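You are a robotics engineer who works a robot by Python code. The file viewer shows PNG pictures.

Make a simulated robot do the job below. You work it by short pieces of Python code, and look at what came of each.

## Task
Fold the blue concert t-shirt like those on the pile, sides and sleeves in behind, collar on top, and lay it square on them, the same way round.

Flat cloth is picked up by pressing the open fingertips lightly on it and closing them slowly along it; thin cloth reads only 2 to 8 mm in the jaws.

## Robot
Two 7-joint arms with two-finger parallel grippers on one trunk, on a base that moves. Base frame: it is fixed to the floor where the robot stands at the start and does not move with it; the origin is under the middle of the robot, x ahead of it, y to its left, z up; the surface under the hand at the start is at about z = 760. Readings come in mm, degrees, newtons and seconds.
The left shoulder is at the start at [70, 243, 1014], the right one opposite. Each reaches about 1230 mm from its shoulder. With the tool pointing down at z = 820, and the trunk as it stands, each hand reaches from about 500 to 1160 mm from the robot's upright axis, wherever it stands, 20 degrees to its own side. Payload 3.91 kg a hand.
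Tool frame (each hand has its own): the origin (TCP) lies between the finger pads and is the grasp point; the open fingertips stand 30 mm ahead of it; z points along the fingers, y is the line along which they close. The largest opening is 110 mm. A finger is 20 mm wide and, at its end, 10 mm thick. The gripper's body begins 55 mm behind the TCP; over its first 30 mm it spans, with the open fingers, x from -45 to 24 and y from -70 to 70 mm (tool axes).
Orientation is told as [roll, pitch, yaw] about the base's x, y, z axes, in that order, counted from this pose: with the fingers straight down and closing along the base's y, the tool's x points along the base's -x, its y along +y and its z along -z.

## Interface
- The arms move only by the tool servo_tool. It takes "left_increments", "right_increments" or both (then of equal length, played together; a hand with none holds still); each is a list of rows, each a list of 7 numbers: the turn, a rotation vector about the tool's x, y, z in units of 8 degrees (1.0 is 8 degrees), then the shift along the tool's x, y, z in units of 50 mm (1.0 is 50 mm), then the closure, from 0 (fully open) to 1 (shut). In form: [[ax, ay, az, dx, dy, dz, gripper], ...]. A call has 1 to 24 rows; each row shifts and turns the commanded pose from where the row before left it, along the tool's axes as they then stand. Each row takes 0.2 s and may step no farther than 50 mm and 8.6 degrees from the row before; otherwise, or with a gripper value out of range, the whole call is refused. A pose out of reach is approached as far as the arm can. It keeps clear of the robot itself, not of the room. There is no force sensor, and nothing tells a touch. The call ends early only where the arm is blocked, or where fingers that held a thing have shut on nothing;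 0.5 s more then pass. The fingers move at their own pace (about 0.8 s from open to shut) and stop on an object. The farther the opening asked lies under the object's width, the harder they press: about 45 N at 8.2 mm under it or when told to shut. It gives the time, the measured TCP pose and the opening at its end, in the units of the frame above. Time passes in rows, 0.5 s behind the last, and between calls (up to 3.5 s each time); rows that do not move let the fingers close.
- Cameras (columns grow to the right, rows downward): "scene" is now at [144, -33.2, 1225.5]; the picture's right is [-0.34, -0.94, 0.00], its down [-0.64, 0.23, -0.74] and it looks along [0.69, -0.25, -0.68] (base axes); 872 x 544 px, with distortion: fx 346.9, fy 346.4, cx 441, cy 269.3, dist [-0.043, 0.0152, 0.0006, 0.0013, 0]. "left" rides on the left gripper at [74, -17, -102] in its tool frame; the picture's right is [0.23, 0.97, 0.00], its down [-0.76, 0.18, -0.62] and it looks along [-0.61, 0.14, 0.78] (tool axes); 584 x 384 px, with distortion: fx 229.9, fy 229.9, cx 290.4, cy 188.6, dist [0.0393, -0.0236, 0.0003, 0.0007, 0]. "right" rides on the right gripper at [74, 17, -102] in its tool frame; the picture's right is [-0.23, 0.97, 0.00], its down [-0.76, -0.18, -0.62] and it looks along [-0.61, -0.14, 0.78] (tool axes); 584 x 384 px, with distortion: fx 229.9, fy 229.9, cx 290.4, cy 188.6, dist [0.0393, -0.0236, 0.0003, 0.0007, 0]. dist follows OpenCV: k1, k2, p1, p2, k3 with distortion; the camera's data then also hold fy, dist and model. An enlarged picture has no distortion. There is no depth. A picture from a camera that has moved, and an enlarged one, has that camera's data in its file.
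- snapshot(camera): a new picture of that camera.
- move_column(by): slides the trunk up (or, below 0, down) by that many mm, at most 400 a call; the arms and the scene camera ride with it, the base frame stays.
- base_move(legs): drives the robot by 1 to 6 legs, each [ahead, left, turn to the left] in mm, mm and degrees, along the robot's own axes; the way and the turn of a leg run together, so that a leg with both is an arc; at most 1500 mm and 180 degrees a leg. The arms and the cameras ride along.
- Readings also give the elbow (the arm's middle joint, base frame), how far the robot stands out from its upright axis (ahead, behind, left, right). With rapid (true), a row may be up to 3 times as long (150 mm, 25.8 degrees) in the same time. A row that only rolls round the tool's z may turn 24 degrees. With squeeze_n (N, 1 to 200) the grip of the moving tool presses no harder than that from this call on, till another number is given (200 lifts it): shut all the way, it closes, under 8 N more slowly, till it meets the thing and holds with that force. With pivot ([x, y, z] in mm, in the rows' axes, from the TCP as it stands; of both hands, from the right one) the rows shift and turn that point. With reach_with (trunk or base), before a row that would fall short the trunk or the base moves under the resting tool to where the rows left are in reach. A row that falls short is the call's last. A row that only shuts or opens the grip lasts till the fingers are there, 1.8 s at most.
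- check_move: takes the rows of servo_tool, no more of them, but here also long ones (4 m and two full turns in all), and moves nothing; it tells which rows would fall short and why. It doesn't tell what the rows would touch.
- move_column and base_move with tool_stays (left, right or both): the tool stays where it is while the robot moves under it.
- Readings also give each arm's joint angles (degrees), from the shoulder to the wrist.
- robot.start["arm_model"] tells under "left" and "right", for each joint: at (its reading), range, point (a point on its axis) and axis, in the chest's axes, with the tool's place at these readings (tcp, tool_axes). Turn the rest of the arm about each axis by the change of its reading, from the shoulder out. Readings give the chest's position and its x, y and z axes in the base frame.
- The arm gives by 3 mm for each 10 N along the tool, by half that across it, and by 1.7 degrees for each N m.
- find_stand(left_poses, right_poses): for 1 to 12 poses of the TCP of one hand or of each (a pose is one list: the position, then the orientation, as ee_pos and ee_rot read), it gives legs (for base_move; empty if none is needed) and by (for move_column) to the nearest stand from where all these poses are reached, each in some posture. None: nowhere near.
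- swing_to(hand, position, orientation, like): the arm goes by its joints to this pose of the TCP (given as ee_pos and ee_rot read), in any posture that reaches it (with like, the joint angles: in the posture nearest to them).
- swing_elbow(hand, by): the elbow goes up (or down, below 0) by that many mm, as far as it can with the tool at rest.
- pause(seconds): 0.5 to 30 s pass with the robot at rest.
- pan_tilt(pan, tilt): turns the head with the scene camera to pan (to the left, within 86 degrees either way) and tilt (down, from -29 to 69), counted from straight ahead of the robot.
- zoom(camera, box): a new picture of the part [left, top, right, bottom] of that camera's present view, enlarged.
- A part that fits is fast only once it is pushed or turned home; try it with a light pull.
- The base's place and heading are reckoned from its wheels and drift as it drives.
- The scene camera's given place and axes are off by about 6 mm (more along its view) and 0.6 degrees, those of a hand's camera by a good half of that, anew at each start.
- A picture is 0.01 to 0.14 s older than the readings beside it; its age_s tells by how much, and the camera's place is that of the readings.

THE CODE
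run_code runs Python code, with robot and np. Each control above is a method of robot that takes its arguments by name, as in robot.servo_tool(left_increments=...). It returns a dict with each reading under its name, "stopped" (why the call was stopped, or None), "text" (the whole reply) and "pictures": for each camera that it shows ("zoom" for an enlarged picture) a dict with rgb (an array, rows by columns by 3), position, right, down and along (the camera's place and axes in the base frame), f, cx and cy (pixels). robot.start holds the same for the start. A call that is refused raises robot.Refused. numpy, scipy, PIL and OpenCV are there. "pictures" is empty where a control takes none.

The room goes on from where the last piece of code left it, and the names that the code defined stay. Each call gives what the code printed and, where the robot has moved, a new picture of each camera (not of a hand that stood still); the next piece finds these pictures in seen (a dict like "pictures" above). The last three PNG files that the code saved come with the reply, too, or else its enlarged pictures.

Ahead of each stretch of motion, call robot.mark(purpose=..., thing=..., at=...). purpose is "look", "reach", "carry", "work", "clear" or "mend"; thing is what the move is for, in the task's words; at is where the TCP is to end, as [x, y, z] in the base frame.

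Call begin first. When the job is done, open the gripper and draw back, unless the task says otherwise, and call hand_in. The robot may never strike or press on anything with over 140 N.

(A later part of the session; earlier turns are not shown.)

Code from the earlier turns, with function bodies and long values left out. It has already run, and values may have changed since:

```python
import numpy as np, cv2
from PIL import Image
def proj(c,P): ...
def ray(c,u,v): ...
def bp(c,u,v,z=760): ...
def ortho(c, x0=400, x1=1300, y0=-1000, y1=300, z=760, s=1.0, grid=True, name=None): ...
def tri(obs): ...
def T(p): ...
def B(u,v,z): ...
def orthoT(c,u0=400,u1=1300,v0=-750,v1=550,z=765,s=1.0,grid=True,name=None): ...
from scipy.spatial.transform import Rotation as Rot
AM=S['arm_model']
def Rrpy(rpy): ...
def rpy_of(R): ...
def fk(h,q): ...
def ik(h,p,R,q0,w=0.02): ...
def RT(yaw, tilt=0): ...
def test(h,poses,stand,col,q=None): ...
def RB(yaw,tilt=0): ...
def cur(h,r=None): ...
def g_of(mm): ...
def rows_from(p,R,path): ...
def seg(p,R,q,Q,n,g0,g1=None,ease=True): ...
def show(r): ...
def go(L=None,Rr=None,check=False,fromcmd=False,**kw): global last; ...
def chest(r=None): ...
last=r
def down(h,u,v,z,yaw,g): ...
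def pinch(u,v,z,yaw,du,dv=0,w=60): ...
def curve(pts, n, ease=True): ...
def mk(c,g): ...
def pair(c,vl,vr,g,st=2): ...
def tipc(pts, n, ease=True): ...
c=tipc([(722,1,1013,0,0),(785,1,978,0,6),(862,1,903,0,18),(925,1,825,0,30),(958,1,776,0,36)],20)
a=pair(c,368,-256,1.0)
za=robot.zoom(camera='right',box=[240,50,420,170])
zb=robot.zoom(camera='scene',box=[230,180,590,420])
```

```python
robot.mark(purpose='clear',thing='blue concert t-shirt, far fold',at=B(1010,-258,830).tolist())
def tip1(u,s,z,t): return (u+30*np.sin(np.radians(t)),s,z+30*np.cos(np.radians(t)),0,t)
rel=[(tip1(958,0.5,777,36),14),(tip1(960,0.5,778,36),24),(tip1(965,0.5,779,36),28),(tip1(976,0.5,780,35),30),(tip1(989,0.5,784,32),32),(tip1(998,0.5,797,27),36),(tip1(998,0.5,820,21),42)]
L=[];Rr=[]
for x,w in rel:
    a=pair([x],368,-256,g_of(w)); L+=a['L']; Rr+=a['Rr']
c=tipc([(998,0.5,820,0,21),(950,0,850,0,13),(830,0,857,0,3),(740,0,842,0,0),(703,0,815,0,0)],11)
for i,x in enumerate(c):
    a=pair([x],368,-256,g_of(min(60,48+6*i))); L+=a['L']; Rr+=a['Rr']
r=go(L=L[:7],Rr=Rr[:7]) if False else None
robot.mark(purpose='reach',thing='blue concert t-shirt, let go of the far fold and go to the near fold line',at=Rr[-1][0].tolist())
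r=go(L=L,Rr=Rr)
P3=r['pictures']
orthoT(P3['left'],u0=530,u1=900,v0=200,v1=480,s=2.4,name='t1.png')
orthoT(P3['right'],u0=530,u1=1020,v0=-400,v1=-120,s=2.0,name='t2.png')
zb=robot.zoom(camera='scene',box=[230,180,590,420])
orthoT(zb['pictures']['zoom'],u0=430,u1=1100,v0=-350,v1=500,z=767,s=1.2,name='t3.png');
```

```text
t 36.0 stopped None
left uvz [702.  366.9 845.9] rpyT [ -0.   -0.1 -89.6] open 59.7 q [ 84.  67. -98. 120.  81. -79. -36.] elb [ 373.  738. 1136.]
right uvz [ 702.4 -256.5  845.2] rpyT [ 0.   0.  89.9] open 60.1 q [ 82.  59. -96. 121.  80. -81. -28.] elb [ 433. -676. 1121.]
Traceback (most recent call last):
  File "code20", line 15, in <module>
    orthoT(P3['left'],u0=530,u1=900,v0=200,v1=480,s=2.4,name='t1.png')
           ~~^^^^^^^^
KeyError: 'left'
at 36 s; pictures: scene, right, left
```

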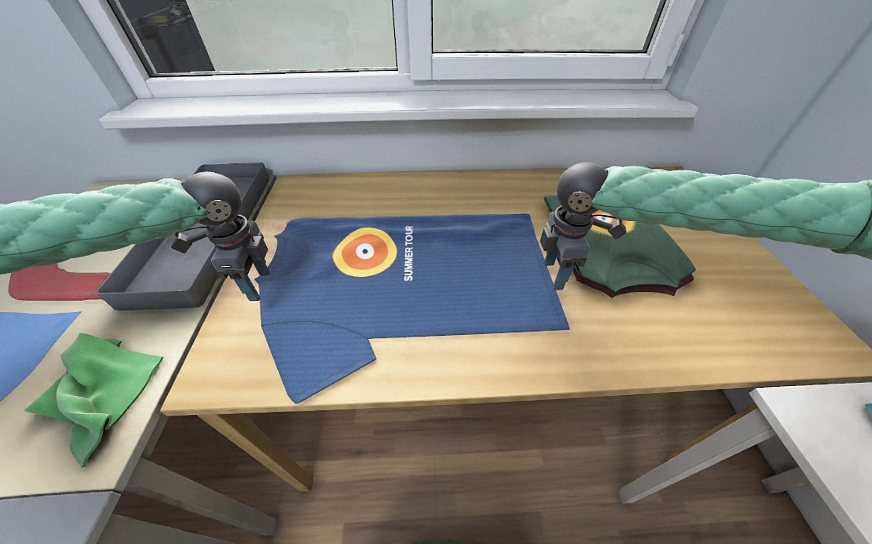

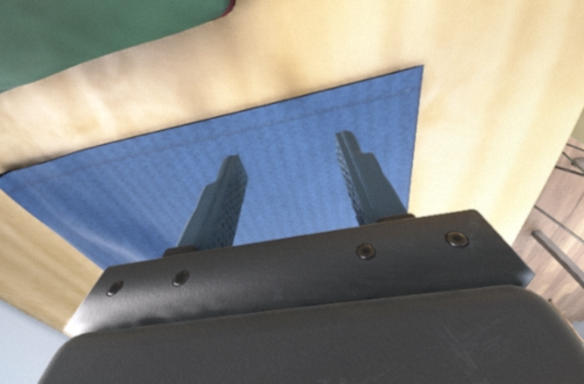

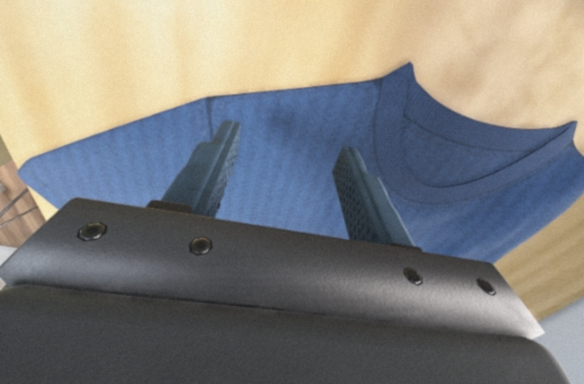

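```python
P3=dict(seen)
orthoT(P3['left'],u0=530,u1=1020,v0=200,v1=480,s=2.0,name='t1.png')
orthoT(P3['right'],u0=530,u1=1020,v0=-400,v1=-120,s=2.0,name='t2.png')
zb=robot.zoom(camera='scene',box=[230,180,590,420])
orthoT(zb['pictures']['zoom'],u0=430,u1=1100,v0=-350,v1=500,z=767,s=1.2,name='t3.png');
```

```text
at 36 s; pictures: t1.png, t2.png, t3.png
```

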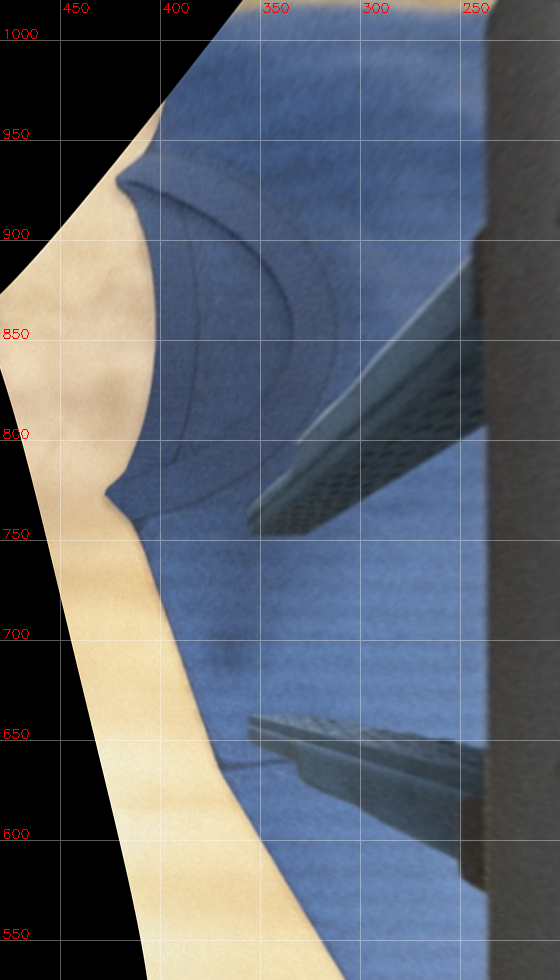

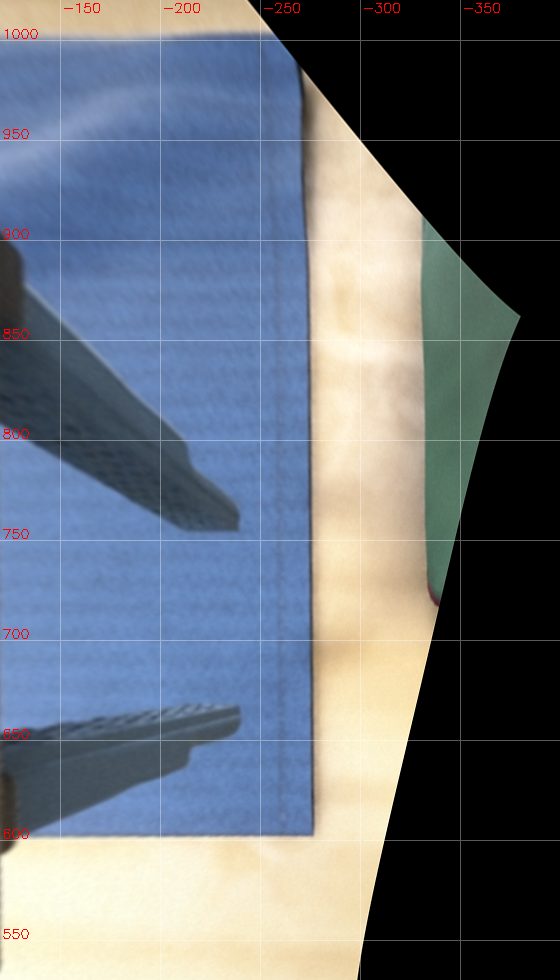

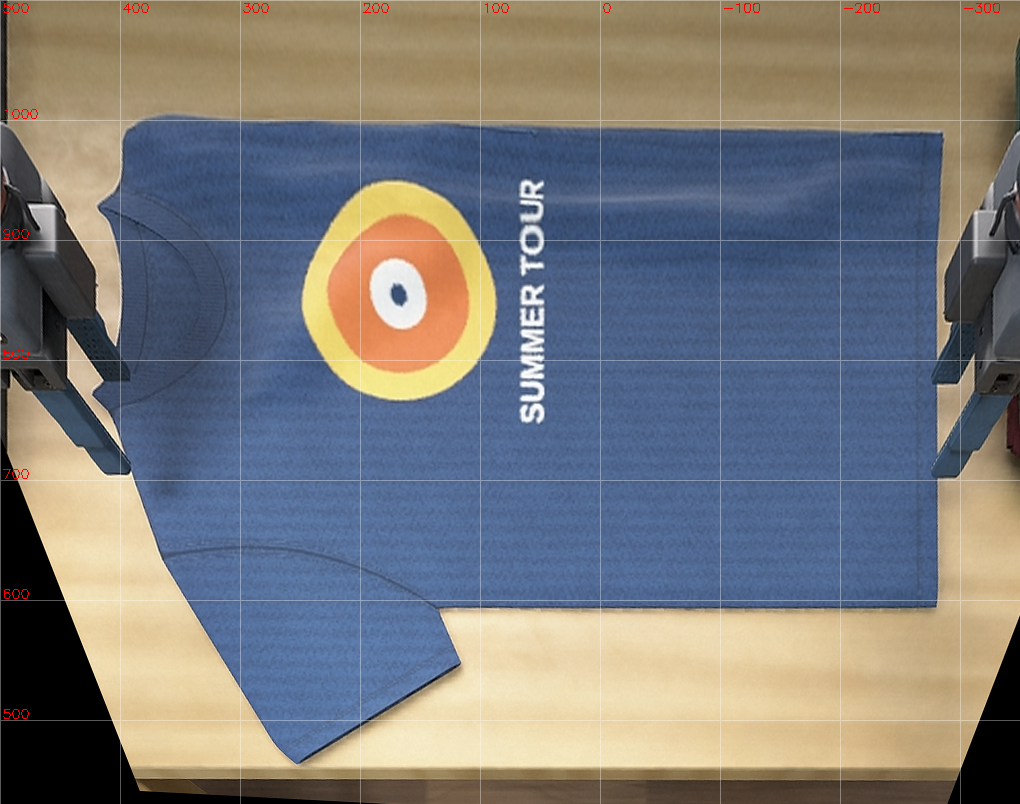

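```python
robot.mark(purpose='reach',thing='blue concert t-shirt, pinch the near side fold line',at=B(736,-257,790).tolist())
g=g_of(60)
L=down('left',707,367,789.5,-90,g)+pinch(707,367,789,-90,27)
Rr=down('right',709,-257,789.5,90,g)+pinch(709,-257,789,90,27)
r=go(L=L,Rr=Rr)
za=robot.zoom(camera='right',box=[200,85,390,215])
zb=robot.zoom(camera='left',box=[200,85,390,215])
```

```text
t 40.0 stopped None
left uvz [734.  366.6 792. ] rpyT [ -0.1  -0.1 -90.1] open 4.6 q [  82.   63. -100.  113.   79.  -75.  -38.] elb [ 400.  722. 1118.]
right uvz [ 735.7 -256.1  791.7] rpyT [-0.1 -0.1 89.9] open 4.0 q [ 79.  56. -97. 115.  77. -78. -30.] elb [ 453. -659. 1099.]
at 40 s; pictures: scene, right, left, 039_zoom.png, 040_zoom.png
```

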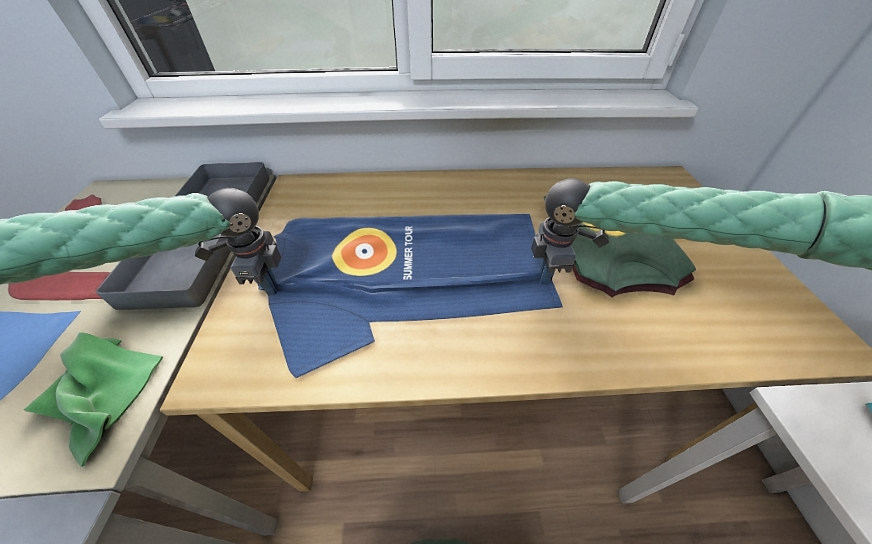

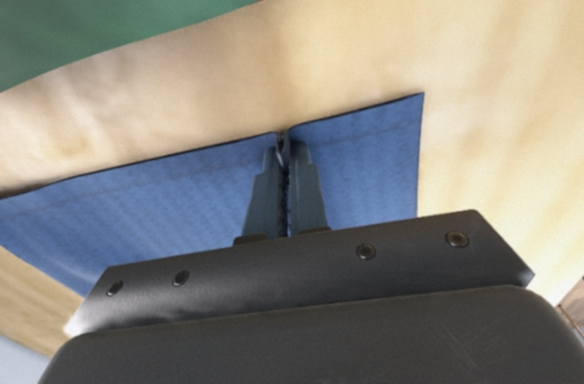

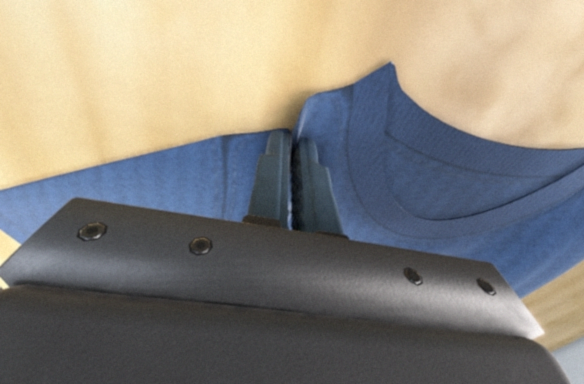

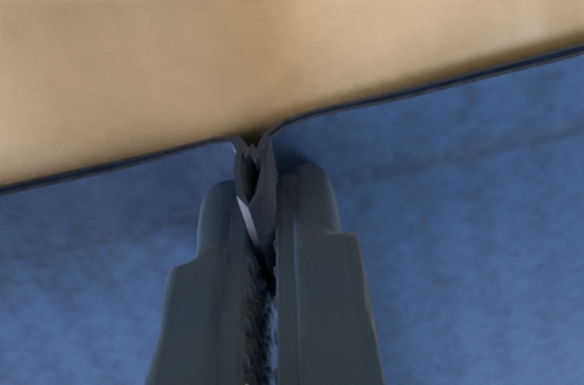

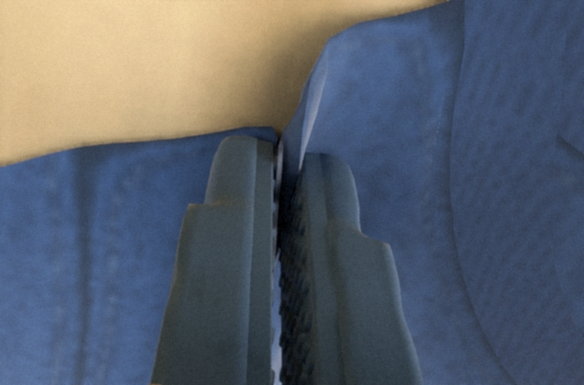

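```python
pts=[(735,0,762,0,0)]+[(985-246*np.cos(np.radians(a)),min(1,a/20),762+246*np.sin(np.radians(a)),0,0) for a in (15,30,45,60,72,81)]
c=tipc(pts,16)
a=pair(c,367,-256.5,1.0)
robot.mark(purpose='work',thing='blue concert t-shirt, fold the near side and sleeve in behind',at=a['Rr'][-1][0].tolist())
r=go(**a)
zb=robot.zoom(camera='scene',box=[240,130,580,340])
```

```text
t 44.3 stopped None
left uvz [ 947.7  368.  1030.9] rpyT [ -0.1   0.3 -90. ] open 4.6 q [ 96.  48. -92.  85.  93. -93. -53.] elb [ 513.  635. 1203.]
right uvz [ 947.1 -259.6 1031.6] rpyT [ 0.  -0.1 89.9] open 4.0 q [ 95.  44. -90.  87.  93. -93. -47.] elb [ 546. -575. 1198.]
at 45 s; pictures: scene, right, left, 043_zoom.png
```

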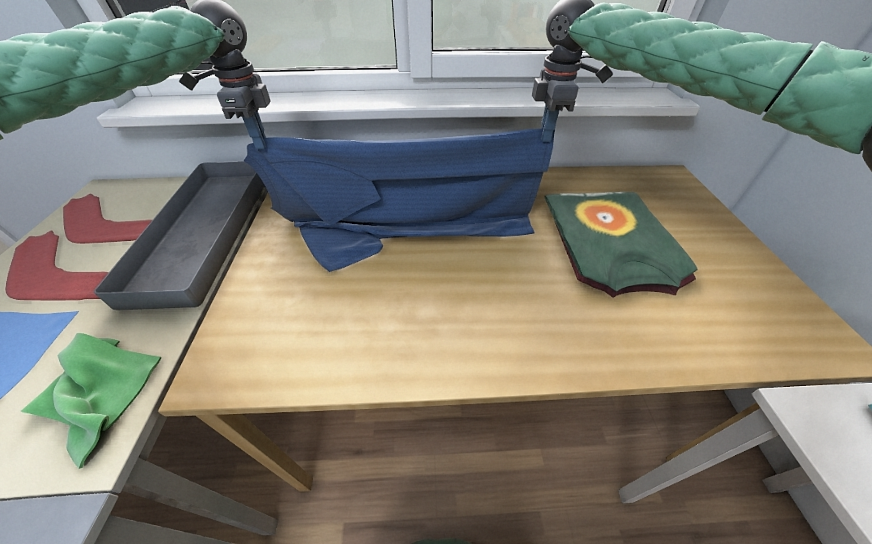

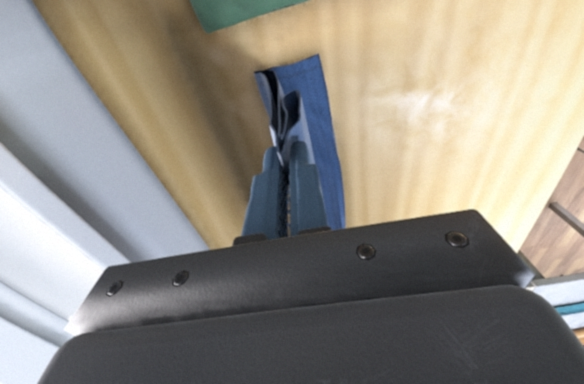

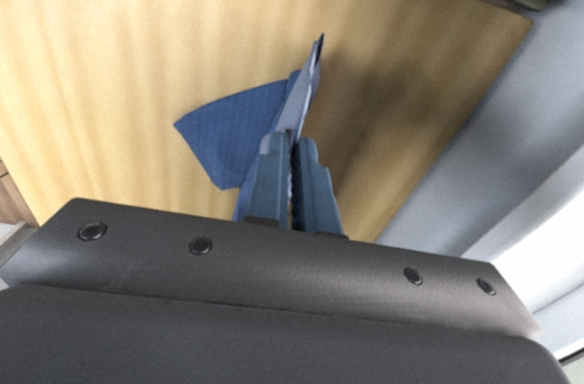

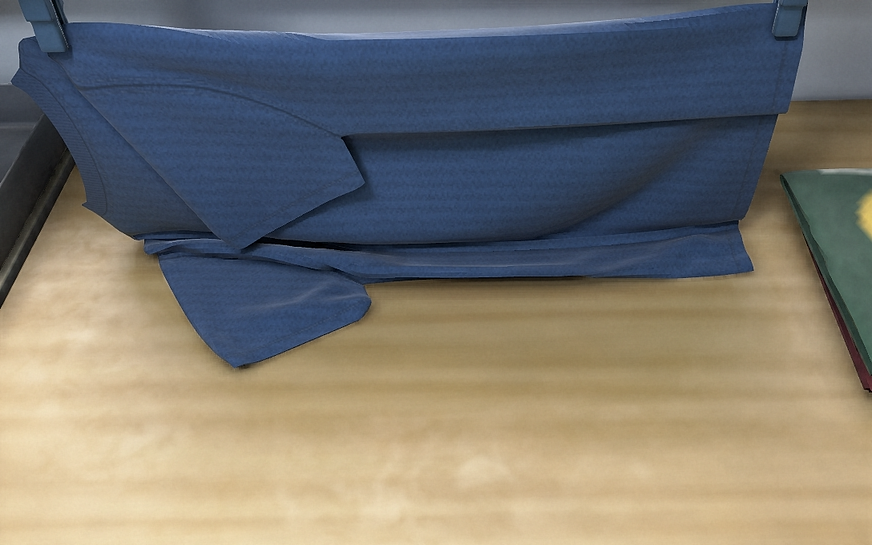

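```python
orthoT(zb['pictures']['zoom'],u0=700,u1=1100,v0=-350,v1=450,z=766,s=1.6,name='t1.png')
za=robot.zoom(camera='right',box=[230,40,370,170]); Image.fromarray(za['pictures']['zoom']['rgb']).save('t2.png')
zc=robot.zoom(camera='scene',box=[280,195,420,280]); Image.fromarray(zc['pictures']['zoom']['rgb']).save('t3.png')
print(T(bp(seen['right'],318,54,764)),T(bp(seen['right'],256,72,766)),T(bp(seen['left'],174,124,764)))
```

```text
[ 905.08133566 -270.76323103  764.        ] [ 995.79399147 -269.17381207  766.        ] [778.42740798 245.94375838 764.        ]
at 46 s; pictures: t1.png, t2.png, t3.png
```

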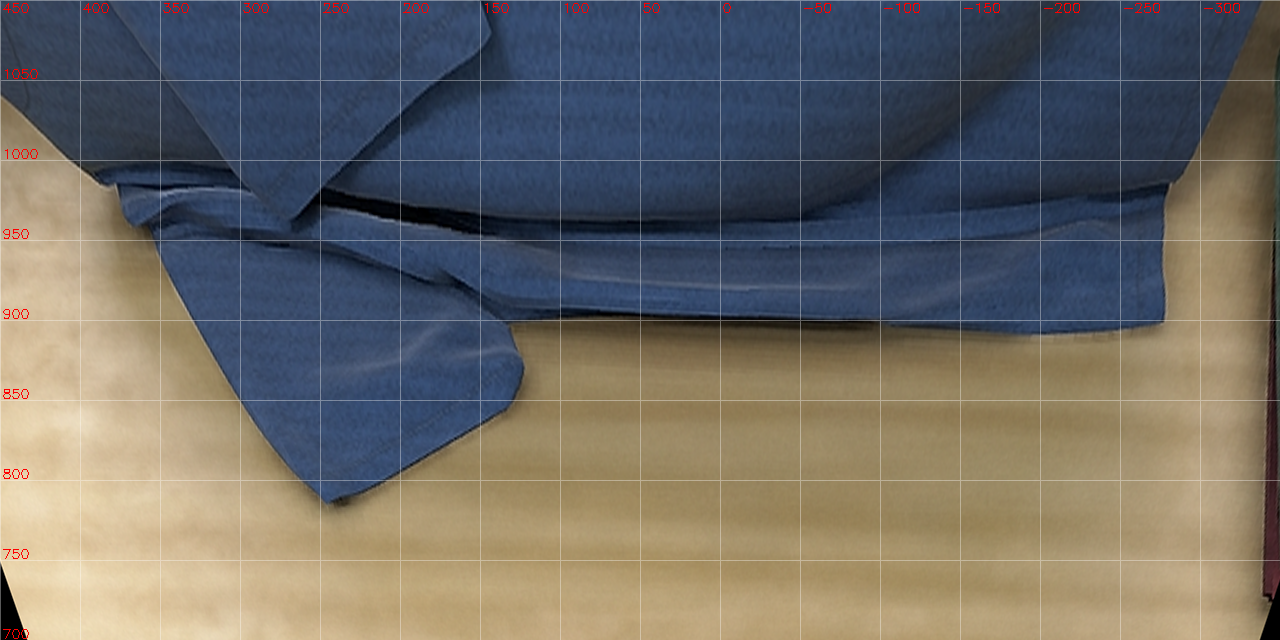

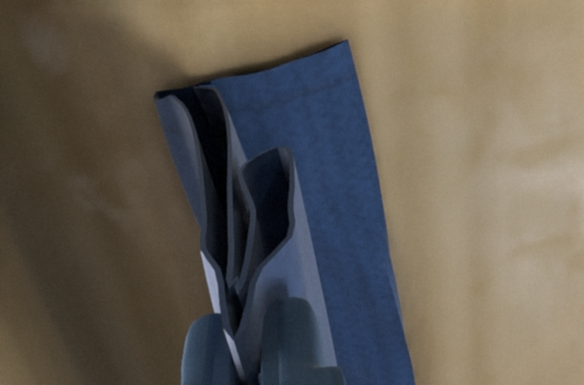

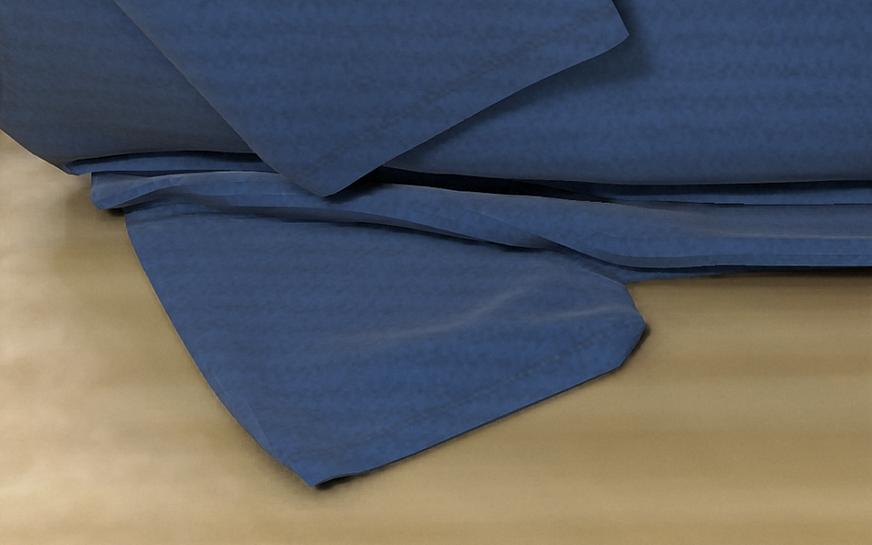

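```python
c=tipc([(947,1,1001,0,0),(956,1.6,1040,0,0),(976,2,1068,0,0),(1003,2,1047,0,0),(1040,2,1012,0,0)],13)
a=pair(c,367,-256.5,1.0)
robot.mark(purpose='mend',thing='blue concert t-shirt, draw the pleat out of the far side',at=a['Rr'][-1][0].tolist())
r=go(**a)
zb=robot.zoom(camera='scene',box=[240,110,580,320])
orthoT(zb['pictures']['zoom'],u0=700,u1=1150,v0=-350,v1=450,z=766,s=1.6,name='t1.png')
Image.fromarray(zb['pictures']['zoom']['rgb']).save('t2.png')
za=robot.zoom(camera='right',box=[230,40,370,170]); Image.fromarray(za['pictures']['zoom']['rgb']).save('t3.png')
```

```text
t 48.9 stopped None
left uvz [1039.3  370.7 1042.5] rpyT [  0.2   0.  -90. ] open 4.6 q [ 96.  40. -92.  68.  94. -93. -62.] elb [ 566.  572. 1212.]
right uvz [1039.3 -260.6 1042.2] rpyT [ 0.  -0.2 89.9] open 4.0 q [ 95.  35. -89.  69.  92. -94. -56.] elb [ 592. -510. 1202.]
at 50 s; pictures: scene, right, left, t1.png, t2.png, t3.png
```

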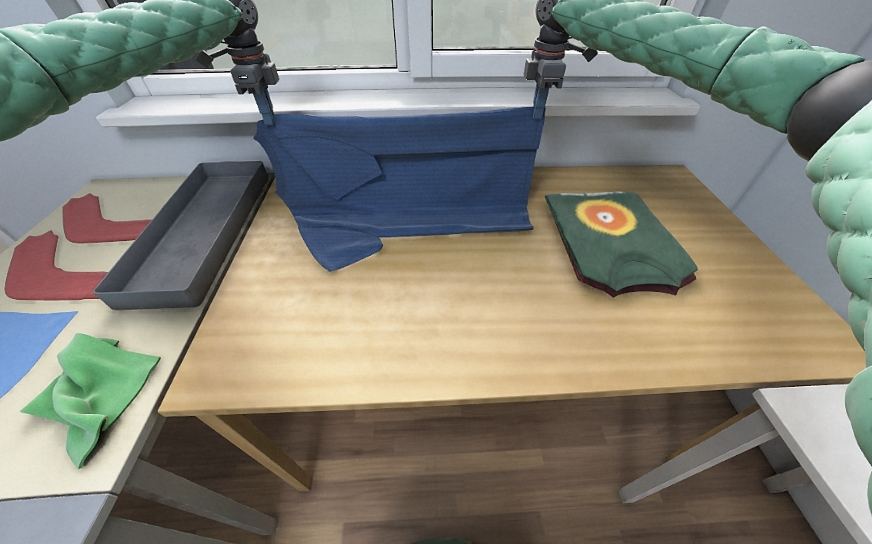

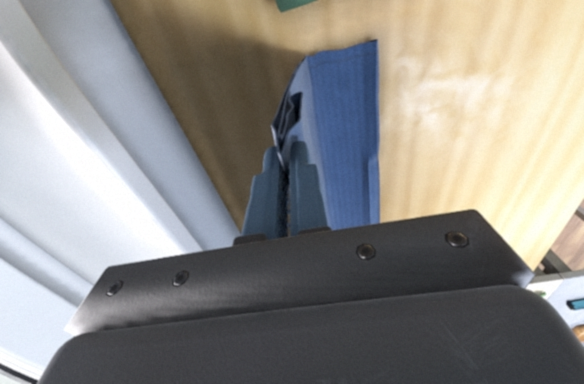

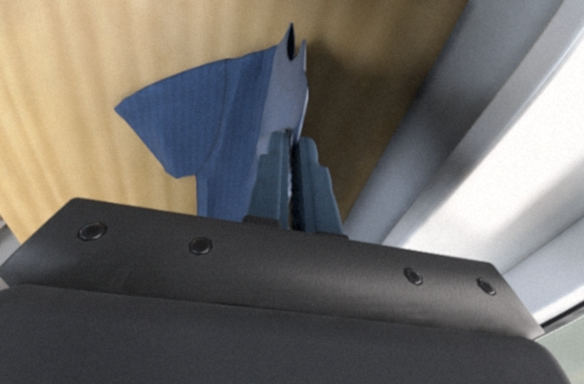

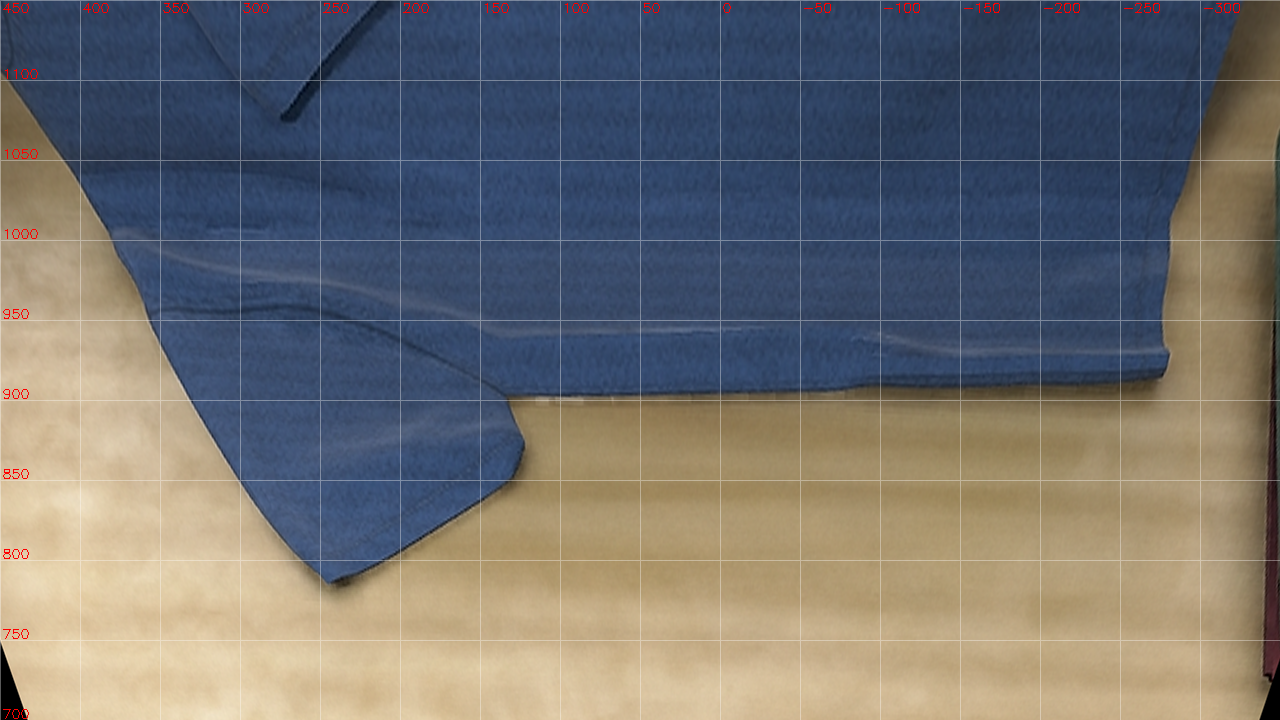

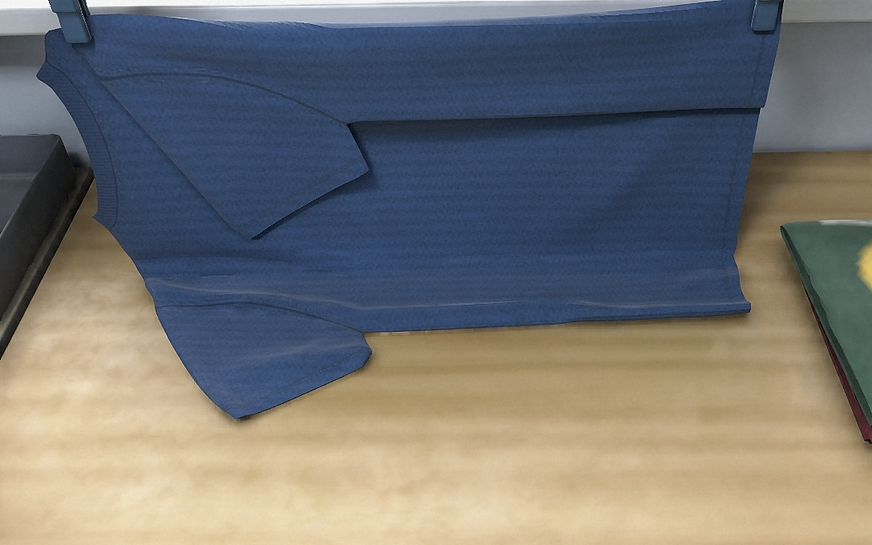

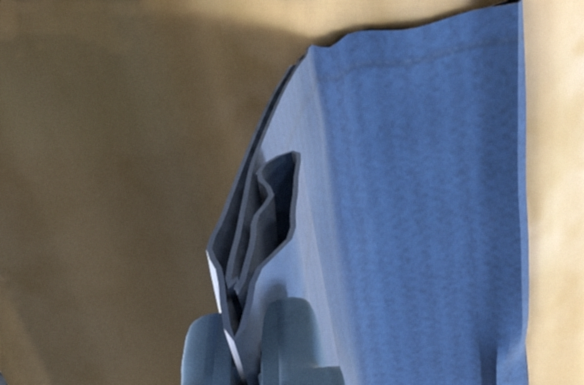

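```python
c=tipc([(1039,2,1012,0,0),(1003,2,1006,0,-2),(940,2,947,0,-10),(855,2,863,0,-23),(768,1.5,777,0,-36)],20)
a=pair(c,367,-256.5,1.0)
go(**a,check=True)
robot.mark(purpose='work',thing='blue concert t-shirt, lay the near side under',at=a['Rr'][-1][0].tolist())
r=go(**a)
zb=robot.zoom(camera='scene',box=[230,170,590,395])
orthoT(zb['pictures']['zoom'],u0=650,u1=1150,v0=-350,v1=480,z=772,s=1.5,name='t1.png')
za=robot.zoom(camera='right',box=[140,40,370,190]); Image.fromarray(za['pictures']['zoom']['rgb']).save('t3.png')
```

```text
every row is in reach
t 54.2 stopped None
left uvz [749.5 370.1 802.4] rpyT [ 35.9   0.  -90.3] open 4.5 q [  76.   70. -100.  124.   37.  -58.  -18.] elb [ 340.  751. 1107.]
right uvz [ 750.1 -260.   802. ] rpyT [-35.8   0.4  90.2] open 4.0 q [ 75.  62. -98. 126.  35. -66. -12.] elb [ 406. -688. 1086.]
at 55 s; pictures: scene, right, left, t1.png, t3.png
```

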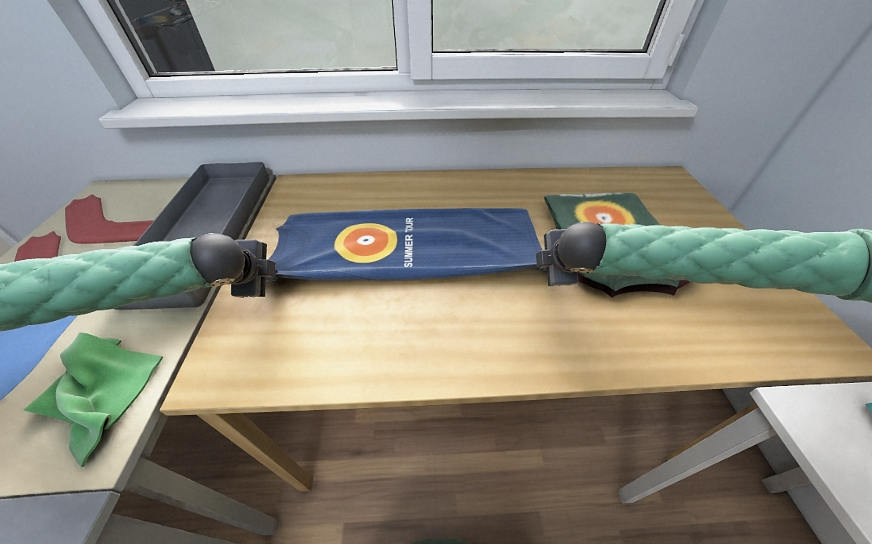

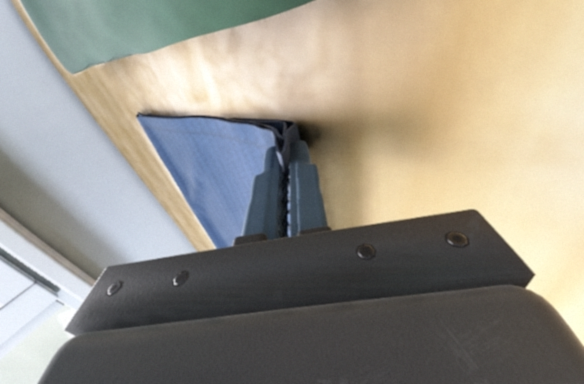

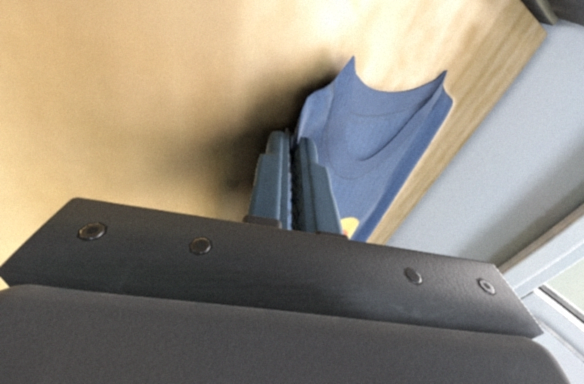

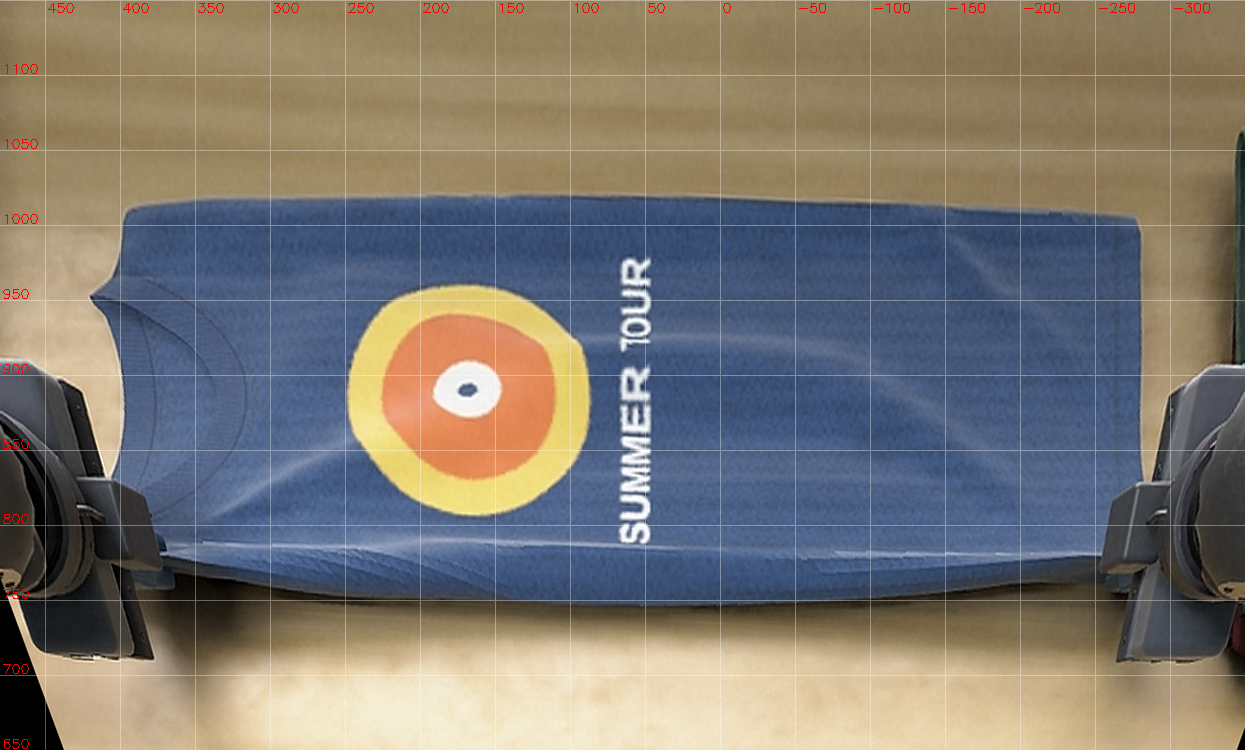

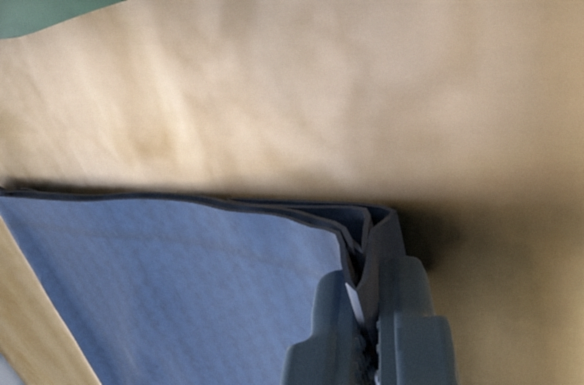

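```python
def testS(h,poses,stand,col,q,verbose=False):
    Rh=Rot.from_euler('z',stand[2],degrees=True).as_matrix(); o=np.array([stand[0],stand[1],0])+Rh@np.array([18,0,1003+col])
    worst=0; mm=99; rg=np.array(AM[h]['range'])
    for n,p,R in poses:
        q,e=ik(h,Rh.T@(np.array(p,float)-o),Rh.T@R,q,w=0.03)
        m=min((q-rg[:,0]).min(),(rg[:,1]-q).min()); worst=max(worst,e); mm=min(mm,m)
        if verbose: print(h,n,'err %.0f'%e,q.round(0),'elbow',(o+Rh@fk(h,q)[2][3]).round(0))
    return round(worst),round(mm)
print(T([*last['robot x, y, heading'][:2],0]))
qL=np.array([84,45,-95,78,87,-82,-120.]); qRr=np.array([80,30,-90,90,80,-85,40.])
testS('left',[('mid',(985,52,795),RT(-180)),('top',(900,80,1180),RT(-180)),('top2',(800,150,1180),RT(-135))],(57,12,0),150,qL,True)
testS('right',[('mid',(778,52,795),RT(0)),('top',(700,80,1180),RT(0)),('top2',(660,0,1180),RT(45))],(57,12,0),150,qRr,True)
LP=[('p0',(655,-378,1170),RT(-90)),('p1',(850,-378,1000),RT(-90,15)),('p2',(1030,-378,838),RT(-90,33)),('p3',(1065,-378,850),RT(-90,25))]
RP=[('p0',(655,-583,1170),RT(90)),('p1',(850,-583,1000),RT(90,15)),('p2',(1030,-583,838),RT(90,33)),('p3',(1065,-583,850),RT(90,25))]
for st in [(120,-220,0),(140,-220,-10),(140,-200,-20),(160,-240,-15),(120,-150,-25)]:
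  for col in (150,230):
    print(st,col,testS('left',LP,st,col,np.array([105,20,-95,95,100,-90,-20.])),testS('right',RP,st,col,np.array([100,60,-90,110,100,-95,-40.])))
```

```text
[57.17018726 12.53673357  0.        ]
left mid err 0 [  81.   21.  -96.   71.   85.  -80. -129.] elbow [ 649.  412. 1077.]
left top err 0 [ 102.   28.  -86.   86.  101. -101. -121.] elbow [ 617.  480. 1267.]
left top2 err 0 [106.  40. -88. 103. 105. -99. -71.] elbow [ 555.  577. 1280.]
right mid err 0 [ 75.  25. -90. 101.  76. -86.  76.] elbow [ 625. -423. 1028.]
right top err 0 [  98.   22.  -75.  107.  103. -105.   88.] elbow [ 643. -399. 1237.]
right top2 err 0 [  94.   30.  -69.  117.  104. -108.   44.] elbow [ 618. -471. 1204.]
(120, -220, 0) 150 (0, 8) (0, 6)
(120, -220, 0) 230 (7, 4) (0, 10)
(140, -220, -10) 150 (0, 15) (0, 5)
(140, -220, -10) 230 (0, 17) (0, 9)
(140, -200, -20) 150 (0, 18) (0, 3)
(140, -200, -20) 230 (0, 18) (1, 6)
(160, -240, -15) 150 (0, 18) (0, 6)
(160, -240, -15) 230 (0, 15) (0, 9)
(120, -150, -25) 150 (0, 18) (31, 3)
(120, -150, -25) 230 (0, 21) (42, 6)
at 55 s; pictures: none, as the robot has not moved
```

```python
rel=[(tip1(762,1.2,777,-36),0),(tip1(760,0.8,777.5,-36),14),(tip1(758,0.5,778,-36),24),(tip1(753,0.5,779,-36),28),(tip1(742,0.5,780,-35),30),(tip1(729,0.5,784,-32),32),(tip1(720,0.5,797,-27),36),(tip1(720,0.5,820,-21),42)]
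L=[];Rr=[]
for x,w in rel:
    a=pair([x],367,-256.5,g_of(w)); L+=a['L']; Rr+=a['Rr']
x=rel[-1][0]
cL=curve([(x[0],368,x[2],-90,-21),(755,325,882,-102,-13),(900,170,885,-145,-3),(982,52,850,-180,0)],15)
cR=curve([(x[0],-257.5,x[2],90,-21),(715,-215,882,78,-13),(750,-70,885,35,-3),(778,52,850,0,0)],15)
for i in range(15):
    g=g_of(min(70,49+7*i)); L+=mk([cL[i]],g); Rr+=mk([cR[i]],g)
go(L=L,Rr=Rr,check=True)
robot.mark(purpose='reach',thing='blue concert t-shirt, let go of the near fold and go to the cross fold line',at=Rr[-1][0].tolist())
r=go(L=L,Rr=Rr)
```

```text
every row is in reach
t 60.4 stopped None
left uvz [984.5  52.7 849.7] rpyT [ 1.000e-01  1.000e-01 -1.798e+02] open 69.6 q [  86.   22.  -97.   74.   88.  -81. -127.] elb [ 643.  423. 1129.]
right uvz [778.6  51.3 851. ] rpyT [ 0.3 -0.1  0.1] open 70.0 q [ 79.  26. -89. 103.  78. -88.  78.] elb [ 623. -429. 1066.]
at 60 s; pictures: scene, right, left
```

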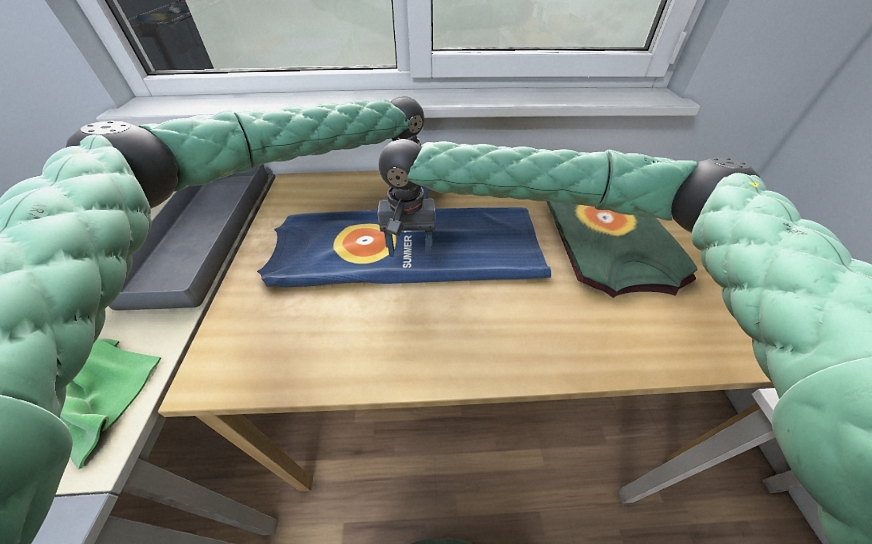

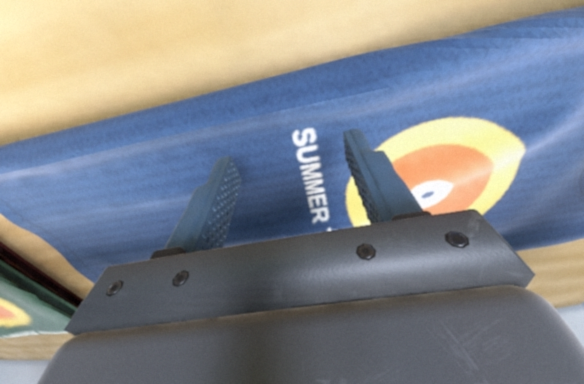

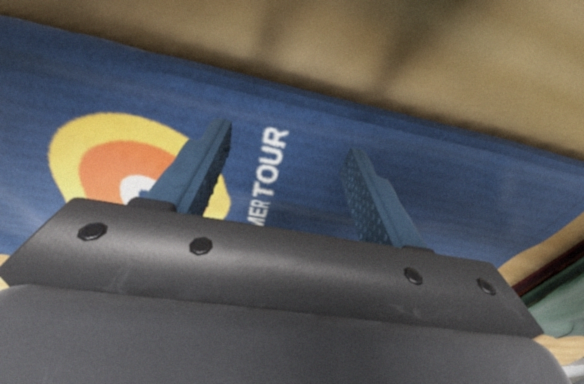

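```python
P4=dict(seen)
a1=orthoT(P4['left'],u0=700,u1=1080,v0=-120,v1=260,z=772,s=1.8)
a2=orthoT(P4['right'],u0=700,u1=1080,v0=-120,v1=260,z=772,s=1.8)
Image.fromarray(np.hstack([a1,a2])).save('t1.png')
zb=robot.zoom(camera='scene',box=[240,170,580,320])
orthoT(zb['pictures']['zoom'],u0=650,u1=1100,v0=-350,v1=480,z=772,s=1.5,name='t2.png')
Image.fromarray(zb['pictures']['zoom']['rgb']).save('t3.png')
p,res=tri([(P4['right'],430,194),(P4['left'],135,190),(P4['scene'],365.5,240)]); print(T(p),res)
```

```text
[887.01215894 174.152921   773.5       ] [3.4 8.1 6.9]
at 60 s; pictures: t1.png, t2.png, t3.png
```

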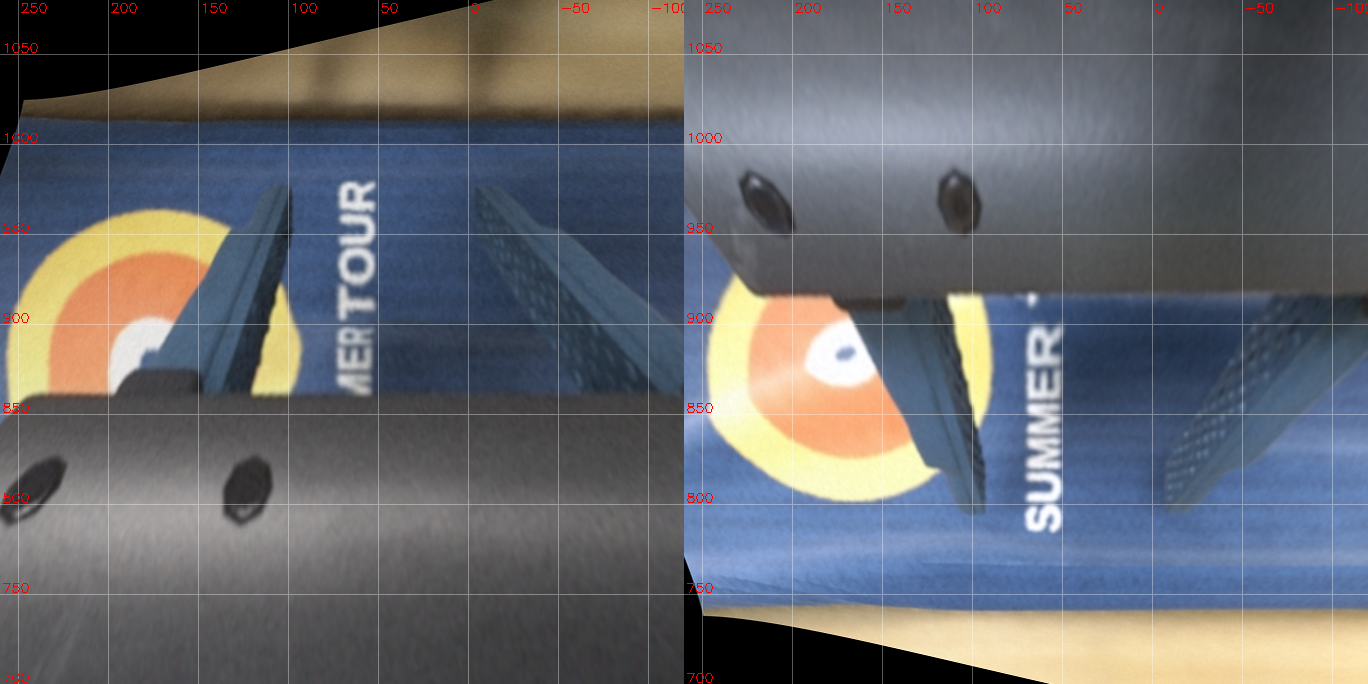

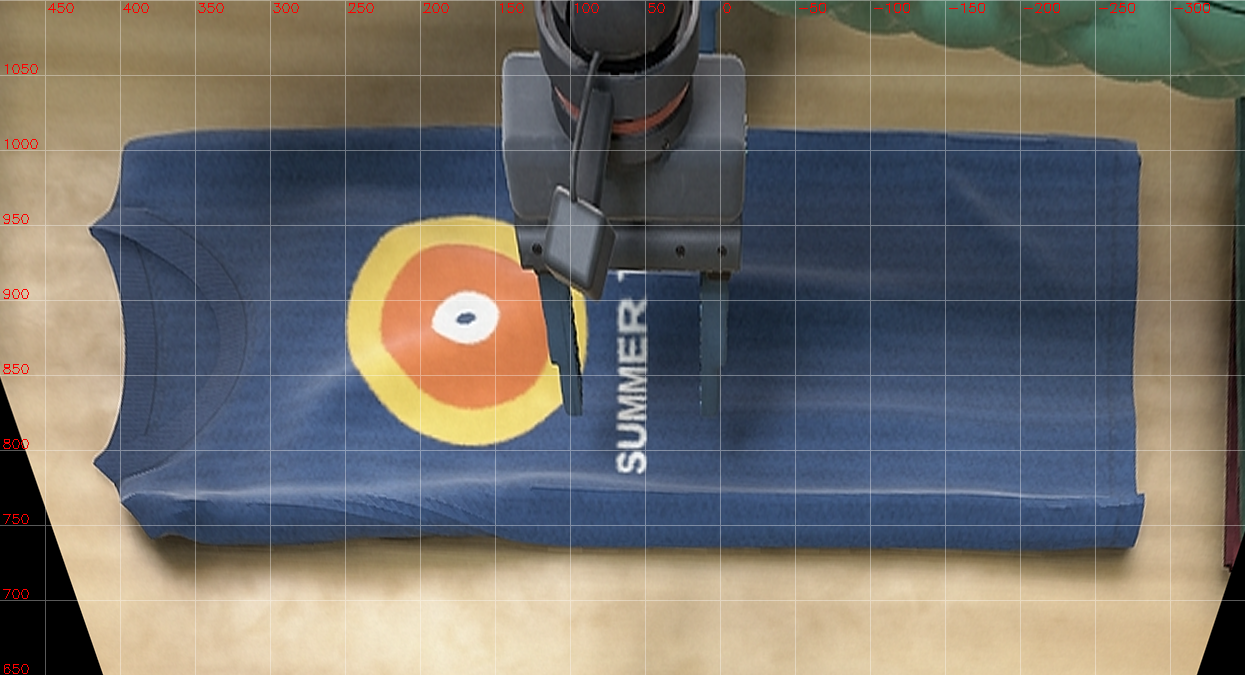

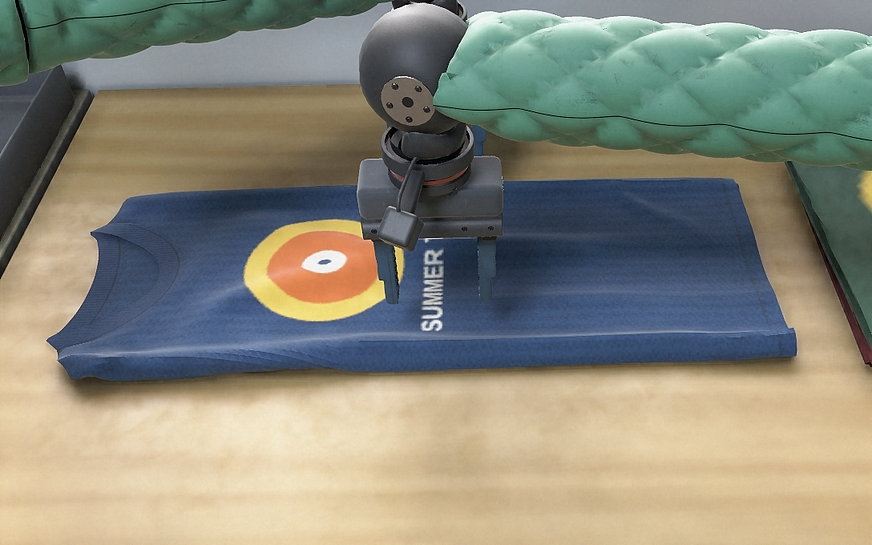

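```python
robot.mark(purpose='reach',thing='blue concert t-shirt, pinch the cross fold line',at=B(776,52,792).tolist())
g=g_of(70)
def pinch2(u,v,z,yaw,w=70):
    return [(B(u,v,z),RB(yaw),g_of(x)) for x in list(np.linspace(w,16,10))+[0,0]]
L=down('left',979,52,791,-180,g)+pinch2(979,52,790.5,-180)
Rr=down('right',776,52,791,0,g)+pinch2(776,52,790.5,0)
r=go(L=L,Rr=Rr)
za=robot.zoom(camera='right',box=[170,45,420,215])
zb=robot.zoom(camera='left',box=[170,45,420,215])
```

```text
t 66.4 stopped None
left uvz [978.7  51.8 794.2] rpyT [   0.2    0.2 -179.8] open 7.8 q [  83.   21.  -98.   73.   86.  -78. -127.] elb [ 642.  417. 1098.]
right uvz [775.9  52.2 793.9] rpyT [ 0.  -0.2 -0. ] open 7.3 q [ 76.  25. -91. 101.  75. -86.  77.] elb [ 619. -424. 1039.]
at 66 s; pictures: scene, right, left, 061_zoom.png, 062_zoom.png
```

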